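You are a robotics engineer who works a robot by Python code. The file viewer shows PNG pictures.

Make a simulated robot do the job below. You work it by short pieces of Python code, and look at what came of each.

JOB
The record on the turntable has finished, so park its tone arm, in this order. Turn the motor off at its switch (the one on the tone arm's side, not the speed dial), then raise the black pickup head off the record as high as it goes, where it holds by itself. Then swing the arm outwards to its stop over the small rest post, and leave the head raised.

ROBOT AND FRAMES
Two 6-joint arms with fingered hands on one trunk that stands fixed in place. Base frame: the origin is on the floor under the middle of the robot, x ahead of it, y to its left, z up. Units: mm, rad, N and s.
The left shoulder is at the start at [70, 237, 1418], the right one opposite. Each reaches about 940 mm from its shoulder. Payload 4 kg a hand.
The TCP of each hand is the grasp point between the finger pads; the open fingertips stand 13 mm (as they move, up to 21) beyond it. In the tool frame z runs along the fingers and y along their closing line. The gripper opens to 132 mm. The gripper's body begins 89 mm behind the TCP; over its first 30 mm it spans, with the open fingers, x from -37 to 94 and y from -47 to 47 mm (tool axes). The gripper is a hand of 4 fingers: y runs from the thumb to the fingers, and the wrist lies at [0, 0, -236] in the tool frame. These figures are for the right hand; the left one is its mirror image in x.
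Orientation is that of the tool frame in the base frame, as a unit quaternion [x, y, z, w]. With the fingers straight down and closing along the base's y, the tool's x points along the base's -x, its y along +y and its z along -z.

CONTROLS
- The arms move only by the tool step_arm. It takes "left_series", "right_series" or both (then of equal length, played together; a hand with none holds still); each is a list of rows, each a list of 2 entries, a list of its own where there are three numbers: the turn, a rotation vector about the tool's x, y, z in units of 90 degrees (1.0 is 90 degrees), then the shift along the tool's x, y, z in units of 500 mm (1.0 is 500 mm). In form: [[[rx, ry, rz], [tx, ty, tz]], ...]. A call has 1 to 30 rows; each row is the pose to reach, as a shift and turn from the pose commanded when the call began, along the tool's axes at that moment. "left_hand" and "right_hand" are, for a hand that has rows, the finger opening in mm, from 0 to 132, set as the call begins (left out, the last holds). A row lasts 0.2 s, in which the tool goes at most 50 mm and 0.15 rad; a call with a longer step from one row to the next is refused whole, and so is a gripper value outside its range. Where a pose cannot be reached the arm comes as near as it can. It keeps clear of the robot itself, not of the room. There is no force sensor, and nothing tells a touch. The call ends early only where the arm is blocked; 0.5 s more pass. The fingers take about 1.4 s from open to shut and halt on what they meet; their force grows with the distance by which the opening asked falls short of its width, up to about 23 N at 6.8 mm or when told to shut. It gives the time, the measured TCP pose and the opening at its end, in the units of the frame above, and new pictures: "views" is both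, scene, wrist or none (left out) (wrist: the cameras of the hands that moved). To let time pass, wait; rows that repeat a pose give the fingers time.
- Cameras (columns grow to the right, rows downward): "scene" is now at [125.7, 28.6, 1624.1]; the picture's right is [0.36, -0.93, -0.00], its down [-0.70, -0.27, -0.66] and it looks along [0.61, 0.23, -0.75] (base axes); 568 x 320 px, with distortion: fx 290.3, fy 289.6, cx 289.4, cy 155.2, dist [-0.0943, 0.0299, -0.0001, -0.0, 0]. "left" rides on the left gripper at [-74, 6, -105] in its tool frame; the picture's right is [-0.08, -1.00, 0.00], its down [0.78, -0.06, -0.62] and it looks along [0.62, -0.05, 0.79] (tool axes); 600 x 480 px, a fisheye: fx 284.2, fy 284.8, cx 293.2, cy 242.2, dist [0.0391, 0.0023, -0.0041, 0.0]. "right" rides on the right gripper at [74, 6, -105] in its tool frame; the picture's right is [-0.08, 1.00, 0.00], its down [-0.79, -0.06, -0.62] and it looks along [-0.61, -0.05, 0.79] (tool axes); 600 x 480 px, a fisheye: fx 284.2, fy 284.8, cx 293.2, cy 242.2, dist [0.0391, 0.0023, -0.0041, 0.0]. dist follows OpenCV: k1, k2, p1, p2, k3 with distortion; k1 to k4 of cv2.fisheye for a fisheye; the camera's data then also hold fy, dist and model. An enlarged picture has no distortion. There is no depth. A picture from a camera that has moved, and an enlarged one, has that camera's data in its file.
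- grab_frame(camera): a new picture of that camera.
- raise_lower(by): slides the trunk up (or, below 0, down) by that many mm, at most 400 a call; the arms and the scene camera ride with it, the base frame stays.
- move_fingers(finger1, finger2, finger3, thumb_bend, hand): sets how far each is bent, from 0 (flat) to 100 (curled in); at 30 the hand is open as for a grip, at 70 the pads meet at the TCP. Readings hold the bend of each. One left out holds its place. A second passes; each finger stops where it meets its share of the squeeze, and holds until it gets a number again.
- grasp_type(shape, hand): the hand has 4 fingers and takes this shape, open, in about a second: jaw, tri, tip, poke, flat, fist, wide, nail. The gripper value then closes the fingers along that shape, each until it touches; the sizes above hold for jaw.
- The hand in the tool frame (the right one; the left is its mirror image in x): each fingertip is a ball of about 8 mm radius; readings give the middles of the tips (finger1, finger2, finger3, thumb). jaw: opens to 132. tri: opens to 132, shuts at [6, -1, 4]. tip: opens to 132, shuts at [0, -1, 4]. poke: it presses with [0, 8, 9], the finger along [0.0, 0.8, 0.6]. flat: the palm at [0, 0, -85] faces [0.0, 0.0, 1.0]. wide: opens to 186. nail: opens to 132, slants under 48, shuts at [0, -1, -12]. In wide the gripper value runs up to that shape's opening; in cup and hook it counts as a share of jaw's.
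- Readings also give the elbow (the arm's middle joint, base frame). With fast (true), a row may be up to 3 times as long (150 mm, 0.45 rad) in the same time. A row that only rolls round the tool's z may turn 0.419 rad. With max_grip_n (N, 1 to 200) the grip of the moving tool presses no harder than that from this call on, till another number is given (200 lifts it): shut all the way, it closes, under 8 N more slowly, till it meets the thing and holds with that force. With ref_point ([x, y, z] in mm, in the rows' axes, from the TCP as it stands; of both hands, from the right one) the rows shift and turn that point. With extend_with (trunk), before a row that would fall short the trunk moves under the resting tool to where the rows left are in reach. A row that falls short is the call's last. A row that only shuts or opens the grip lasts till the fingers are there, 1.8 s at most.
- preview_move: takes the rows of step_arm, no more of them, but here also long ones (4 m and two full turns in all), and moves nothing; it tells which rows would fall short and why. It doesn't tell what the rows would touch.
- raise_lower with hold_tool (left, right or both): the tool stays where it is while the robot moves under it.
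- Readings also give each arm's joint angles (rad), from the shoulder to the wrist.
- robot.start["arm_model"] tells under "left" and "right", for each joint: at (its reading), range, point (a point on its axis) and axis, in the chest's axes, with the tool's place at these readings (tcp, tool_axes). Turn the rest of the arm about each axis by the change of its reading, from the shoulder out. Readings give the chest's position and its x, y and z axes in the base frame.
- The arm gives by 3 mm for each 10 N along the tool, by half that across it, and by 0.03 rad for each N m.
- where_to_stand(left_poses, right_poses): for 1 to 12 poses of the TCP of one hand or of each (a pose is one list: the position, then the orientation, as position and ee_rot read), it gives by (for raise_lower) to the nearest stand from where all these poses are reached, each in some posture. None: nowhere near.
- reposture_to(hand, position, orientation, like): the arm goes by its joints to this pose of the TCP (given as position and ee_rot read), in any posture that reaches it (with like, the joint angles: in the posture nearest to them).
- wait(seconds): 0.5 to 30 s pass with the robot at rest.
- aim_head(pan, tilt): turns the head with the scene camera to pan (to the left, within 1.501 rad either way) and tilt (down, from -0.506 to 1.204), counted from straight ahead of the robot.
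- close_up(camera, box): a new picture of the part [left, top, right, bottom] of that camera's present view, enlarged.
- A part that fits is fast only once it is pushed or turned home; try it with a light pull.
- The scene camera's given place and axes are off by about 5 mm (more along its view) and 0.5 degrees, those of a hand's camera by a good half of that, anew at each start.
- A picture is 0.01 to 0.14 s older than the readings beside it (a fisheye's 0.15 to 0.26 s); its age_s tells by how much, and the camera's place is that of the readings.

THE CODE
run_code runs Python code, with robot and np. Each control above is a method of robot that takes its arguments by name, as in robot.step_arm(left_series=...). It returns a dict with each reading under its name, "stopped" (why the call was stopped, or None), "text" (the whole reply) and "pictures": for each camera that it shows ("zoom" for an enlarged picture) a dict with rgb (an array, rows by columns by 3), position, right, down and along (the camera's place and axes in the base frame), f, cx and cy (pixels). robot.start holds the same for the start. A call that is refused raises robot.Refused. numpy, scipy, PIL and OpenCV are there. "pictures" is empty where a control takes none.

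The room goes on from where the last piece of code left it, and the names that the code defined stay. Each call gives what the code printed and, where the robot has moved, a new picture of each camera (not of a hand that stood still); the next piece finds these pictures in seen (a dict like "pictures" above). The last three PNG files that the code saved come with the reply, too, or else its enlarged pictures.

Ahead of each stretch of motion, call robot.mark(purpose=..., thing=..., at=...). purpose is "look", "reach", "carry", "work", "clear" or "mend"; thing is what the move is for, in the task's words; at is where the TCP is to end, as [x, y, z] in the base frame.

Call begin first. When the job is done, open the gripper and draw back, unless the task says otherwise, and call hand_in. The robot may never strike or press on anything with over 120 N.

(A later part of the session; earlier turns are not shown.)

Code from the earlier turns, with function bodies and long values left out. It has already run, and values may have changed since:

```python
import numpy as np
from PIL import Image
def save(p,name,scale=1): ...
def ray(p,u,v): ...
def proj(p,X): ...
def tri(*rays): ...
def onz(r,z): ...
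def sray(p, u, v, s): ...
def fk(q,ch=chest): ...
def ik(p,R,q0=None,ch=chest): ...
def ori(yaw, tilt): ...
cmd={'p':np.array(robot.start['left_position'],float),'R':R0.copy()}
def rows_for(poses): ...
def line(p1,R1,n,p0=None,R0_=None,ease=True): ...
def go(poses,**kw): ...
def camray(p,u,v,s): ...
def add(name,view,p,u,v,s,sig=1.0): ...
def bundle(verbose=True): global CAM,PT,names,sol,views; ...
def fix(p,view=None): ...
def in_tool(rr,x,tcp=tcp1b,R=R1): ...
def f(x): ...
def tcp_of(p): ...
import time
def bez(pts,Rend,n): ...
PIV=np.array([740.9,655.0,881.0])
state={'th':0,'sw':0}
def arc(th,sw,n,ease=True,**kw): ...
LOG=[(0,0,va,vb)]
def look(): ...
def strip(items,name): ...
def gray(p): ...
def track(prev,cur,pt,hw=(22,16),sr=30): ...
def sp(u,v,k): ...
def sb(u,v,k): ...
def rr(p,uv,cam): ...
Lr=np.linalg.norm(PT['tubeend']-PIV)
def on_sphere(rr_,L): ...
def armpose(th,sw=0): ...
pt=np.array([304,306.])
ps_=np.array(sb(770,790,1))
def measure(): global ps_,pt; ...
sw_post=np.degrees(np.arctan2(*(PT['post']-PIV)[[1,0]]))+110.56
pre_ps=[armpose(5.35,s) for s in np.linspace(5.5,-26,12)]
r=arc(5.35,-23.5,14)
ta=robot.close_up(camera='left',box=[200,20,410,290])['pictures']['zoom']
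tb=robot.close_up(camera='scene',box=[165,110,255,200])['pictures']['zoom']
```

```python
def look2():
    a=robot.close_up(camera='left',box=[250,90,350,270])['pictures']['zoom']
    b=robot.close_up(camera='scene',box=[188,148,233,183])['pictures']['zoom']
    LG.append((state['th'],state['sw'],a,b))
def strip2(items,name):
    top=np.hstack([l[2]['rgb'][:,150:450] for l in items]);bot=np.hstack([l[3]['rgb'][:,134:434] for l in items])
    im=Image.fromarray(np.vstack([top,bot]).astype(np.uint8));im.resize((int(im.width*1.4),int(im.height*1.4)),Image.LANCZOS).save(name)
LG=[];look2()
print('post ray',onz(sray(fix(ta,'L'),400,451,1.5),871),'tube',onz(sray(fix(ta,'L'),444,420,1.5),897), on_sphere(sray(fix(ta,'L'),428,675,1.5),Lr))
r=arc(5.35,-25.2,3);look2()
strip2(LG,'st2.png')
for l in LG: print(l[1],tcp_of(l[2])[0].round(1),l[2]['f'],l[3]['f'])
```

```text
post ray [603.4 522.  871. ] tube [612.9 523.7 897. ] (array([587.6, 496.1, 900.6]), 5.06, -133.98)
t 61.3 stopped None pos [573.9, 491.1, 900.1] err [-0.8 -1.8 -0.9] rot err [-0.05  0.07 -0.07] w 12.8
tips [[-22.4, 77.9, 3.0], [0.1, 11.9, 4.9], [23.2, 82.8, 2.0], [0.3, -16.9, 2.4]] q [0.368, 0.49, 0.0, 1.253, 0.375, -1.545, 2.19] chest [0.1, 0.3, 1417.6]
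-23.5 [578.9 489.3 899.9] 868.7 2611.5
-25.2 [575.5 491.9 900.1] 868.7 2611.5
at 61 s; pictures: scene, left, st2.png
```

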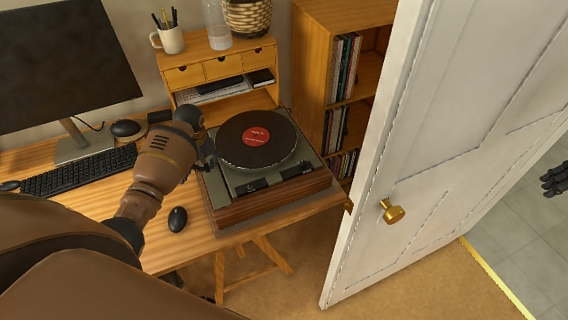

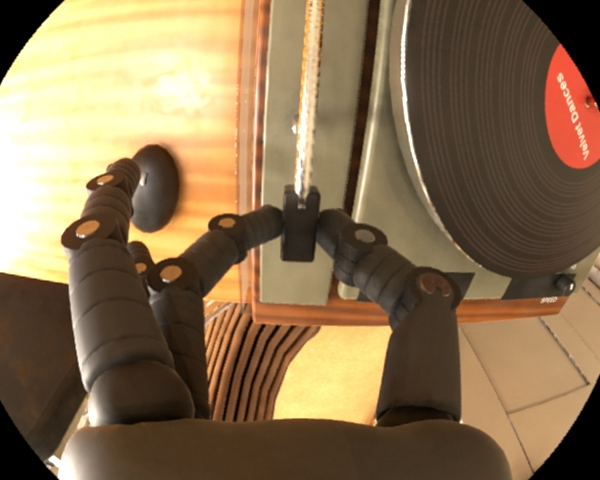

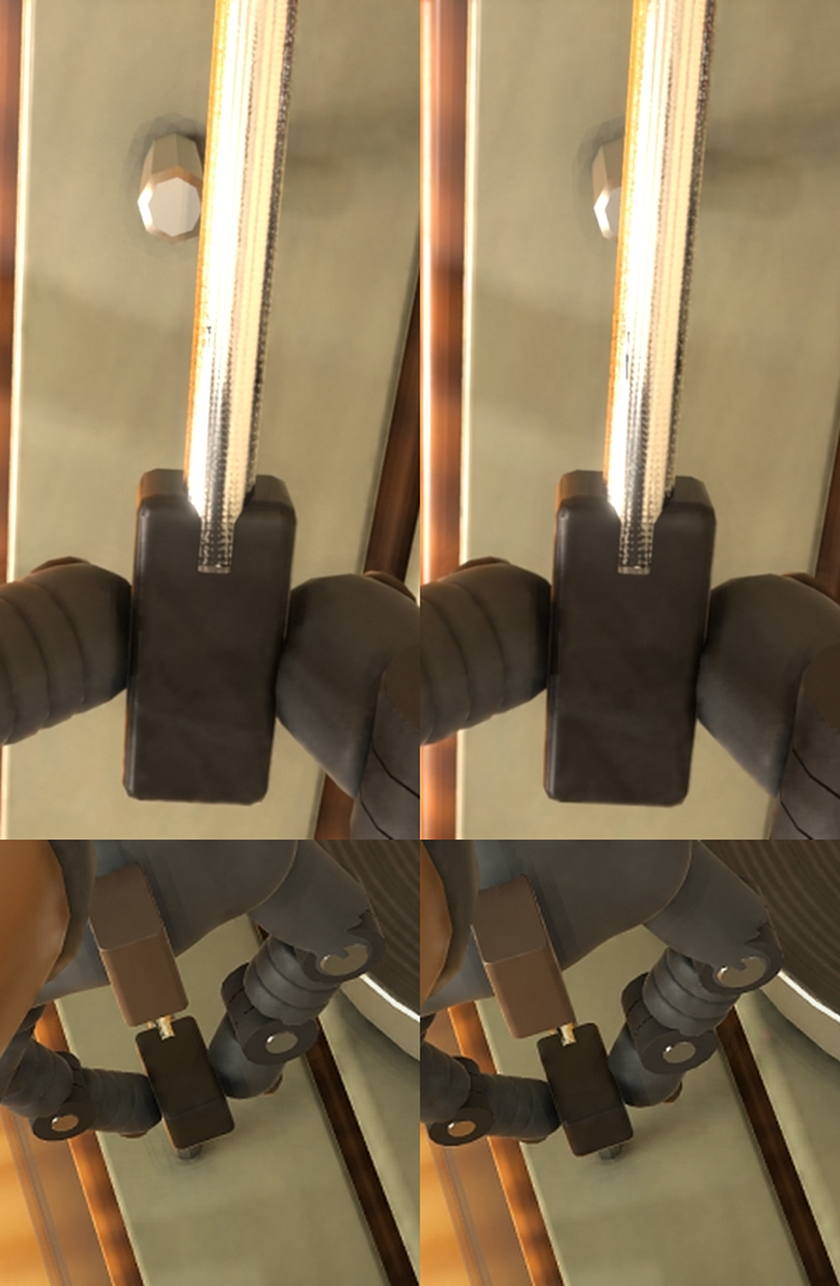

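```python
r=arc(5.35,-25.9,2);look2()
strip2(LG[-2:],'st2.png')
print(tcp_of(LG[-1][2])[0].round(1))
def rel(i,j,hp):
    d,c=track(LG[i][3],LG[j][3],hp,hw=(30,35),sr=20);dr,cr=track(LG[i][3],LG[j][3],(395,260),hw=(30,30),sr=10)
    print('scene: head px',d.round(2),round(c,2),'ref',dr.round(2),round(cr,2),'mm',round(float(np.linalg.norm(d-dr))*980/2611,2))
rel(0,1,(134+190/1.4,(1100-840)/1.4));rel(1,2,(134+170/1.4,(1108-840)/1.4))
print('hand cam: head',track(LG[-2][2],LG[-1][2],(305,405)),'deck edge',track(LG[-2][2],LG[-1][2],(180,100),hw=(20,40),sr=25))
```

```text
t 62.1 stopped None pos [573.1, 492.6, 901.2] err [ 0.3 -2.4  0.2] rot err [-0.08 -0.06  0.15] w 12.7
tips [[-22.4, 77.9, 3.0], [-0.1, 10.6, 5.7], [23.2, 82.8, 2.0], [0.3, -17.6, 4.2]] q [0.365, 0.496, 0.0, 1.257, 0.387, -1.541, 2.178] chest [0.0, -0.5, 1417.3]
[573.7 494.3 901. ]
scene: head px [-15.27   5.06] 0.96 ref [ 0.09 -0.22] 1.0 mm 6.09
scene: head px [-1.93 -0.  ] 0.99 ref [-0.98  0.95] 1.0 mm 0.5
hand cam: head (array([ 8.59145799, -0.47308514]), 0.9165792465209961) deck edge (array([10.25233874,  2.8111247 ]), 0.9934398531913757)
at 62 s; pictures: scene, st2.png
```

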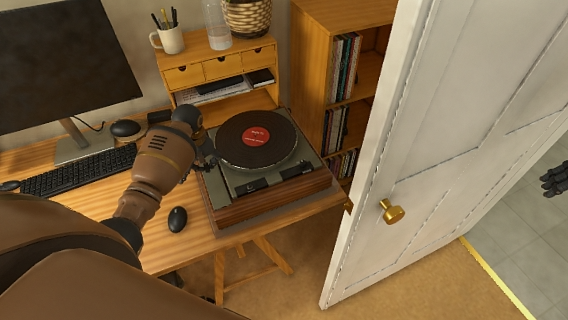

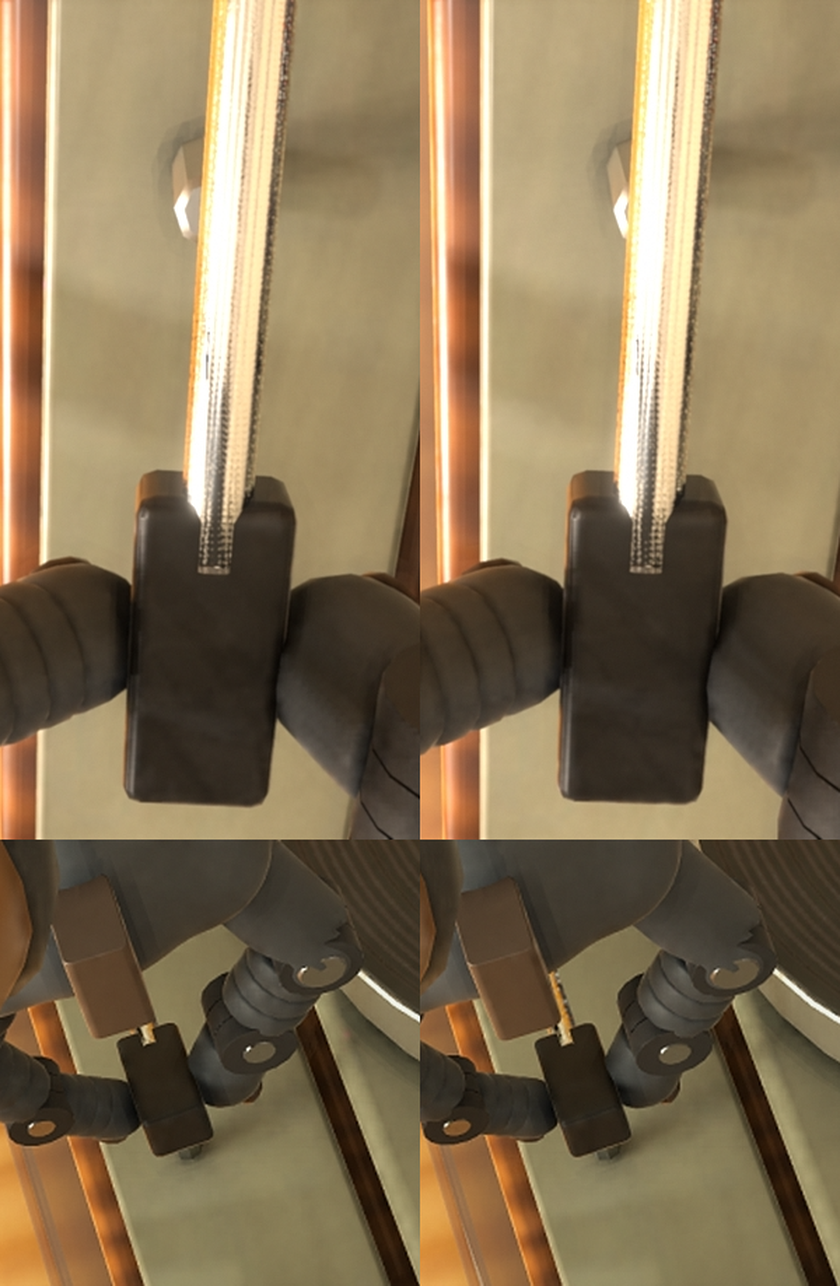

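```python
a=LG[-1][2];b=LG[-1][3]
ra=ray(fix(a,'L'),150+(647-420)/1.4-.5,573/1.4-.5);rb=ray(fix(b,'S'),134+(568-420)/1.4-.5,(1044-840)/1.4-.5)
print('now',tri(ra,rb),on_sphere(ra,Lr))
# top stop over the record (second lift) and start of it
k=[i for i,l in enumerate(LOG) if l[0]==5.6][0]
print('top stop',on_sphere(rr(LOG[k][2],sp(1129,234,2),'L'),Lr),'down',on_sphere(rr(LOG[k-2][2],sp(229,245,0),'L'),Lr))
print('front-right top corner: top stop',tri(rr(LOG[k][2],sp(1192,520,2),'L'),rr(LOG[k][3],sb(1245,748,2),'S')),'down',tri(rr(LOG[k-2][2],sp(292,518,0),'L'),rr(LOG[k-2][3],sb(364,820,0),'S')))
save(b,'b.png',2.5)
```

```text
now (array([584.3, 499.5, 902.5]), [0.9, 0.9]) (array([583.7, 500.2, 902.8]), 5.65, -135.44)
top stop (array([683.8, 441.9, 903.3]), 5.78, -104.99) down (array([684.5, 440.6, 886.2]), 1.34, -104.73)
front-right top corner: top stop (array([684.7, 414.6, 904.7]), [0.2, 0.2]) down (array([685. , 413.2, 884.5]), [0.3, 0.3])
at 62 s; pictures: b.png
```

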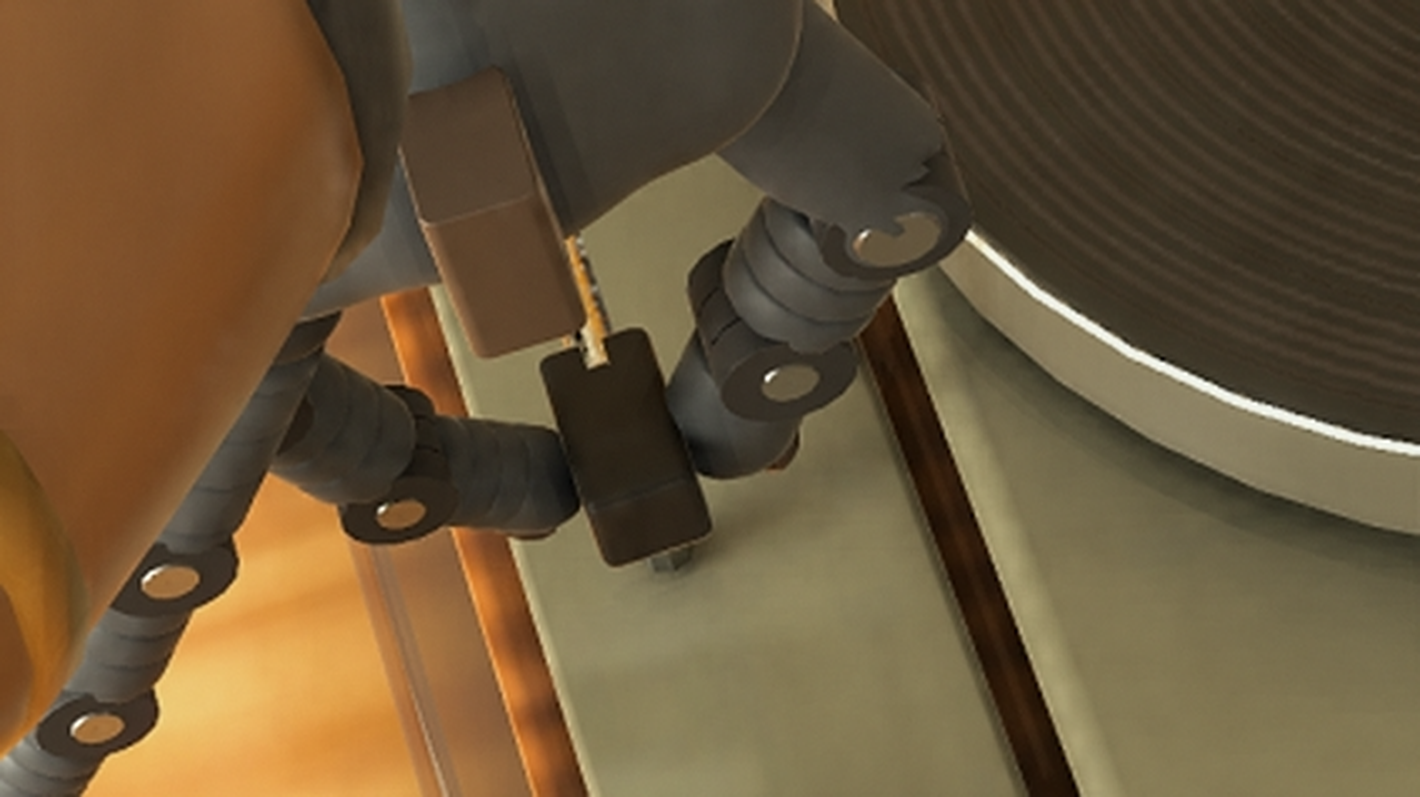

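```python
out=cmd['p']+np.array([-25,-25,115.])
robot.mark(purpose='clear',thing='tone arm',at=[float(x) for x in out.round()])
r=go([(cmd['p'],cmd['R'])],left_hand=55);look2()
strip2(LG[-2:],'st2.png')
rel(len(LG)-2,len(LG)-1,(134+168/1.4,(1108-840)/1.4))
print('hand cam: head',track(LG[-2][2],LG[-1][2],(312,405)),'deck edge',track(LG[-2][2],LG[-1][2],(190,100),hw=(20,40),sr=25))
```

```text
t 63.7 stopped None pos [571.0, 495.9, 901.3] err [-1.8  0.9  0.3] rot err [ 0.02 -0.02  0.16] w 55.2
tips [[-23.5, 102.8, -12.3], [0.1, 34.6, 5.0], [22.9, 101.9, -10.4], [0.0, -38.3, 2.5]] q [0.363, 0.499, 0.0, 1.258, 0.387, -1.543, 2.18] chest [0.9, -0.3, 1416.7]
scene: head px [1.77 1.73] 0.63 ref [2.01 1.96] 1.0 mm 0.13
hand cam: head (array([20.05245902,  2.40292087]), 0.9166839122772217) deck edge (array([15.25200775,  6.0162374 ]), 0.9946090579032898)
at 64 s; pictures: scene, left, st2.png
```

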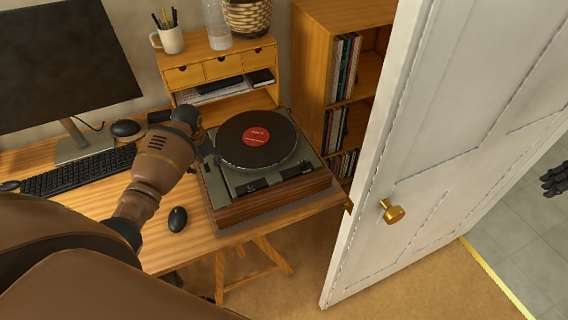

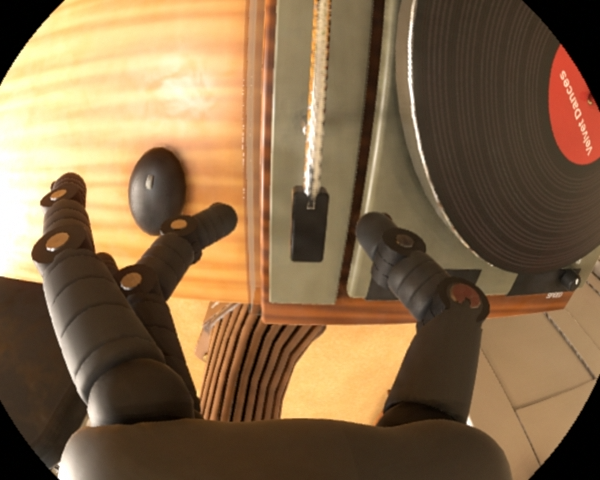

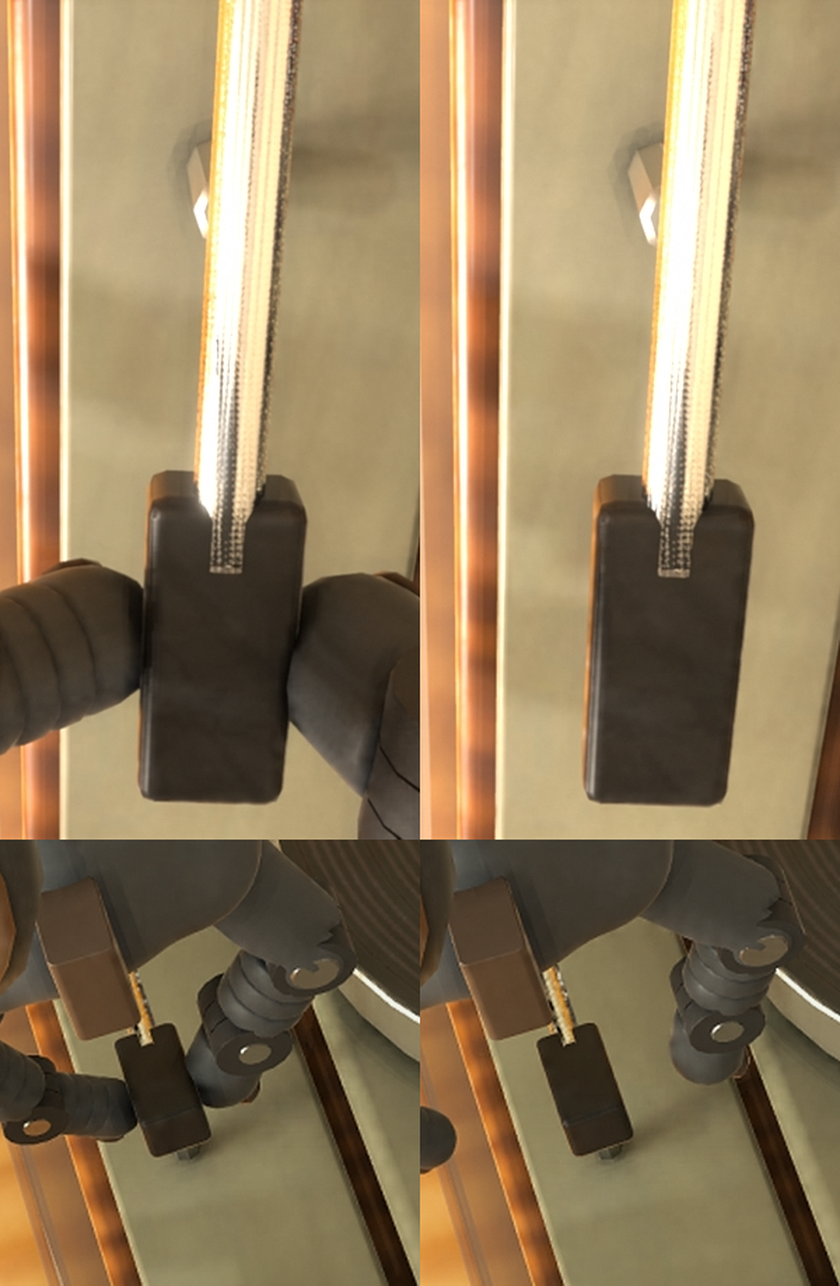

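```python
poses=bez([cmd['p']+np.array([0,0,70.]),out],cmd['R'],8)
print(robot.preview_move(left_series=rows_for(poses))['text'])
r=go(poses,left_hand=132)
look2();time.sleep(1.5)
fa=robot.close_up(camera='left',box=[220,0,420,240])['pictures']['zoom']
fb=robot.close_up(camera='scene',box=[175,105,340,215])['pictures']['zoom']
save(fa,'fa.png',1.5);save(fb,'fb.png',2.5);save(LG[-1][3],'fc.png',2.5)
rel(len(LG)-2,len(LG)-1,(134+170/1.4,(1110-840)/1.4))
```

```text
every row is in reach
left fingertips at the last pose, as now bent (base frame): [[491.0, 559.0, 1032.0], [523.0, 496.0, 1012.0], [459.0, 527.0, 1024.0], [573.0, 443.0, 1014.0]]
t 65.6 stopped None pos [546.9, 468.4, 1015.9] err [-0.9 -1.6 -0.1] rot err [ 0.07 -0.13  0.16] w 130.1
tips [[-22.7, 102.0, -11.7], [-0.1, 74.6, 5.0], [23.1, 102.1, -12.4], [-0.1, -76.4, 3.4]] q [0.328, 0.607, 0.0, 1.632, 0.517, -1.85, 2.334] chest [0.8, -0.4, 1416.7]
scene: head px [ 0.13 -0.01] 0.99 ref [-0. -0.] 1.0 mm 0.05
at 66 s; pictures: scene, left, fa.png, fb.png, fc.png
```

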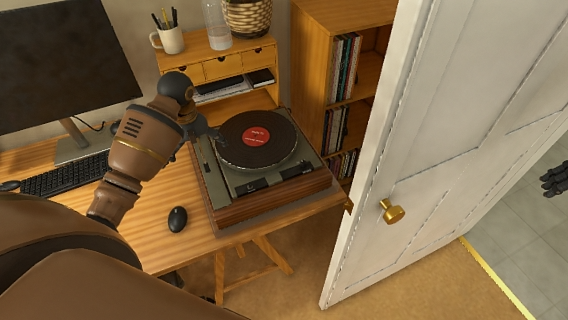

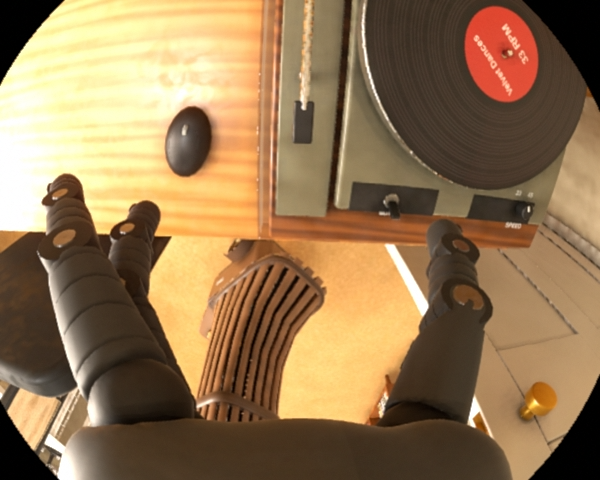

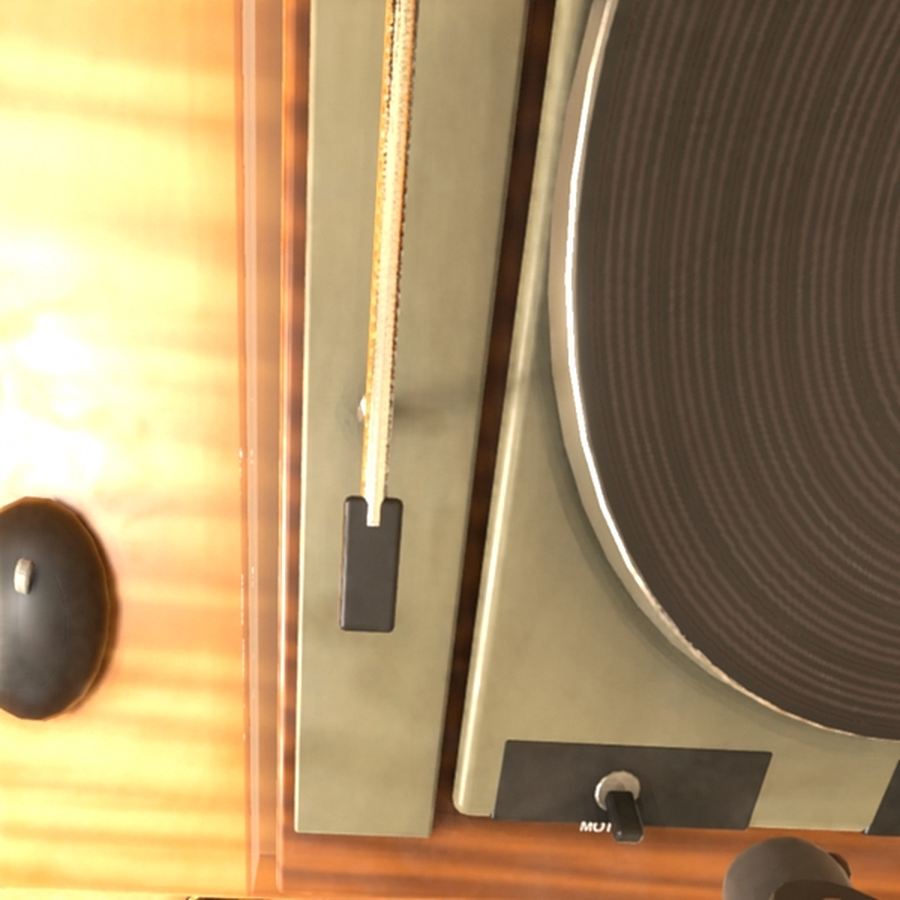

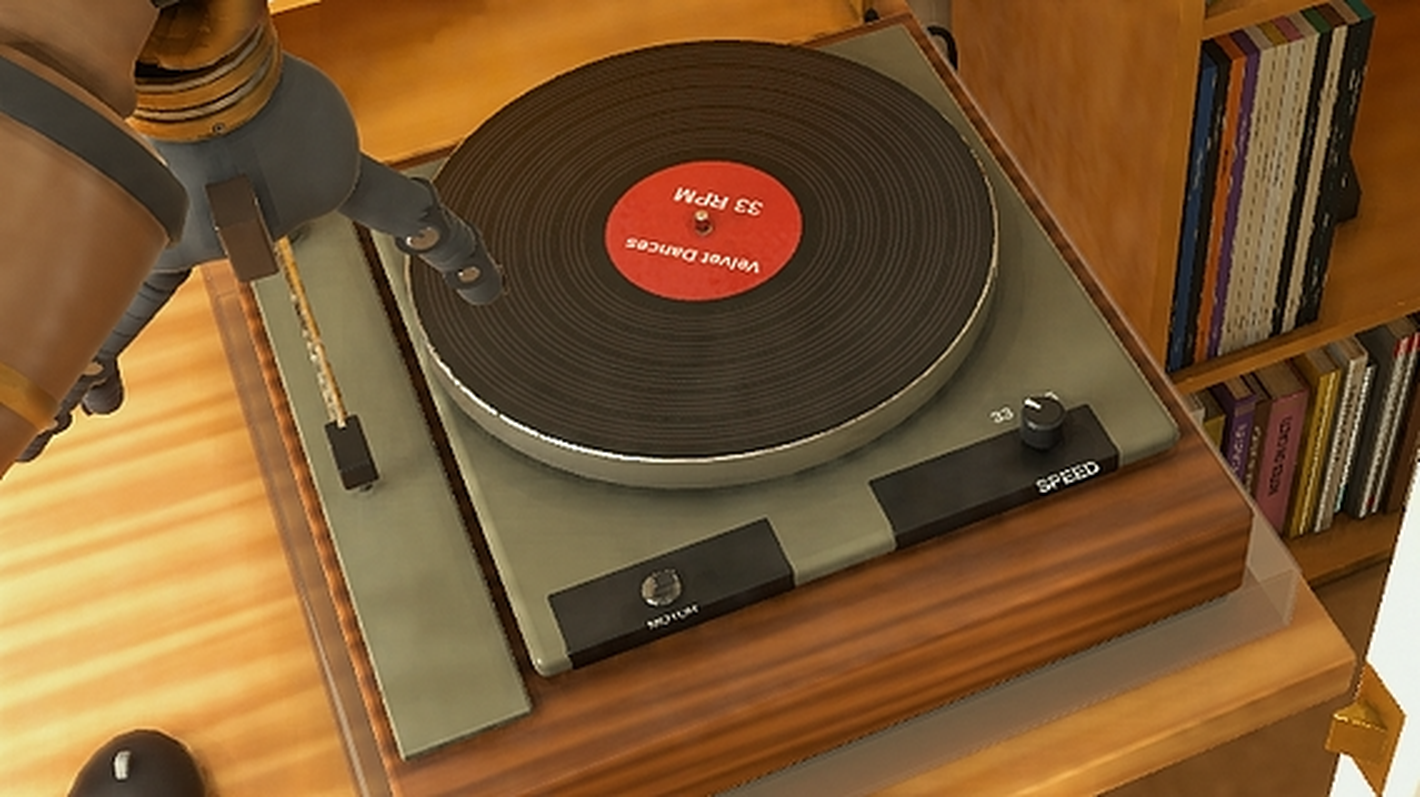

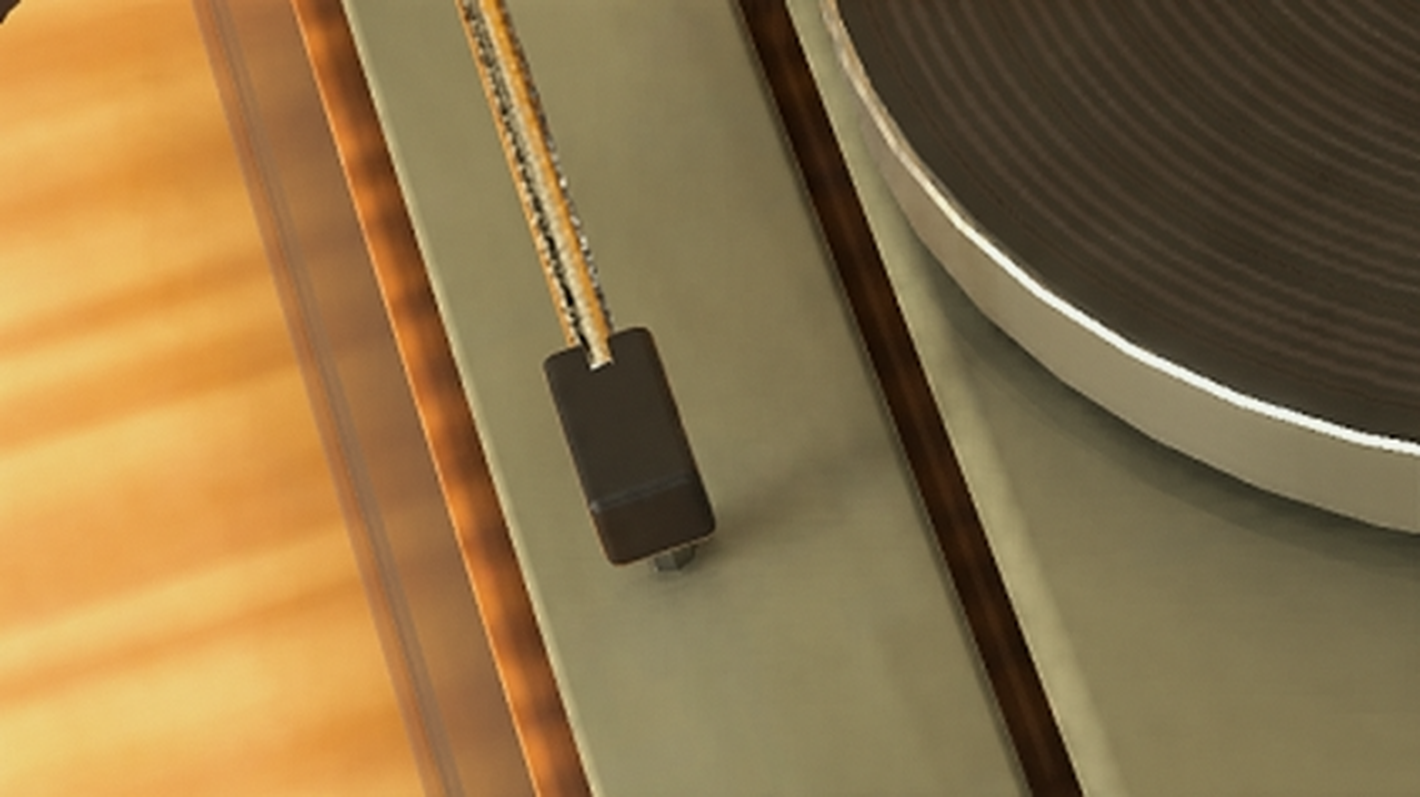

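Request:
hand_in()

```text
Handed in.
```

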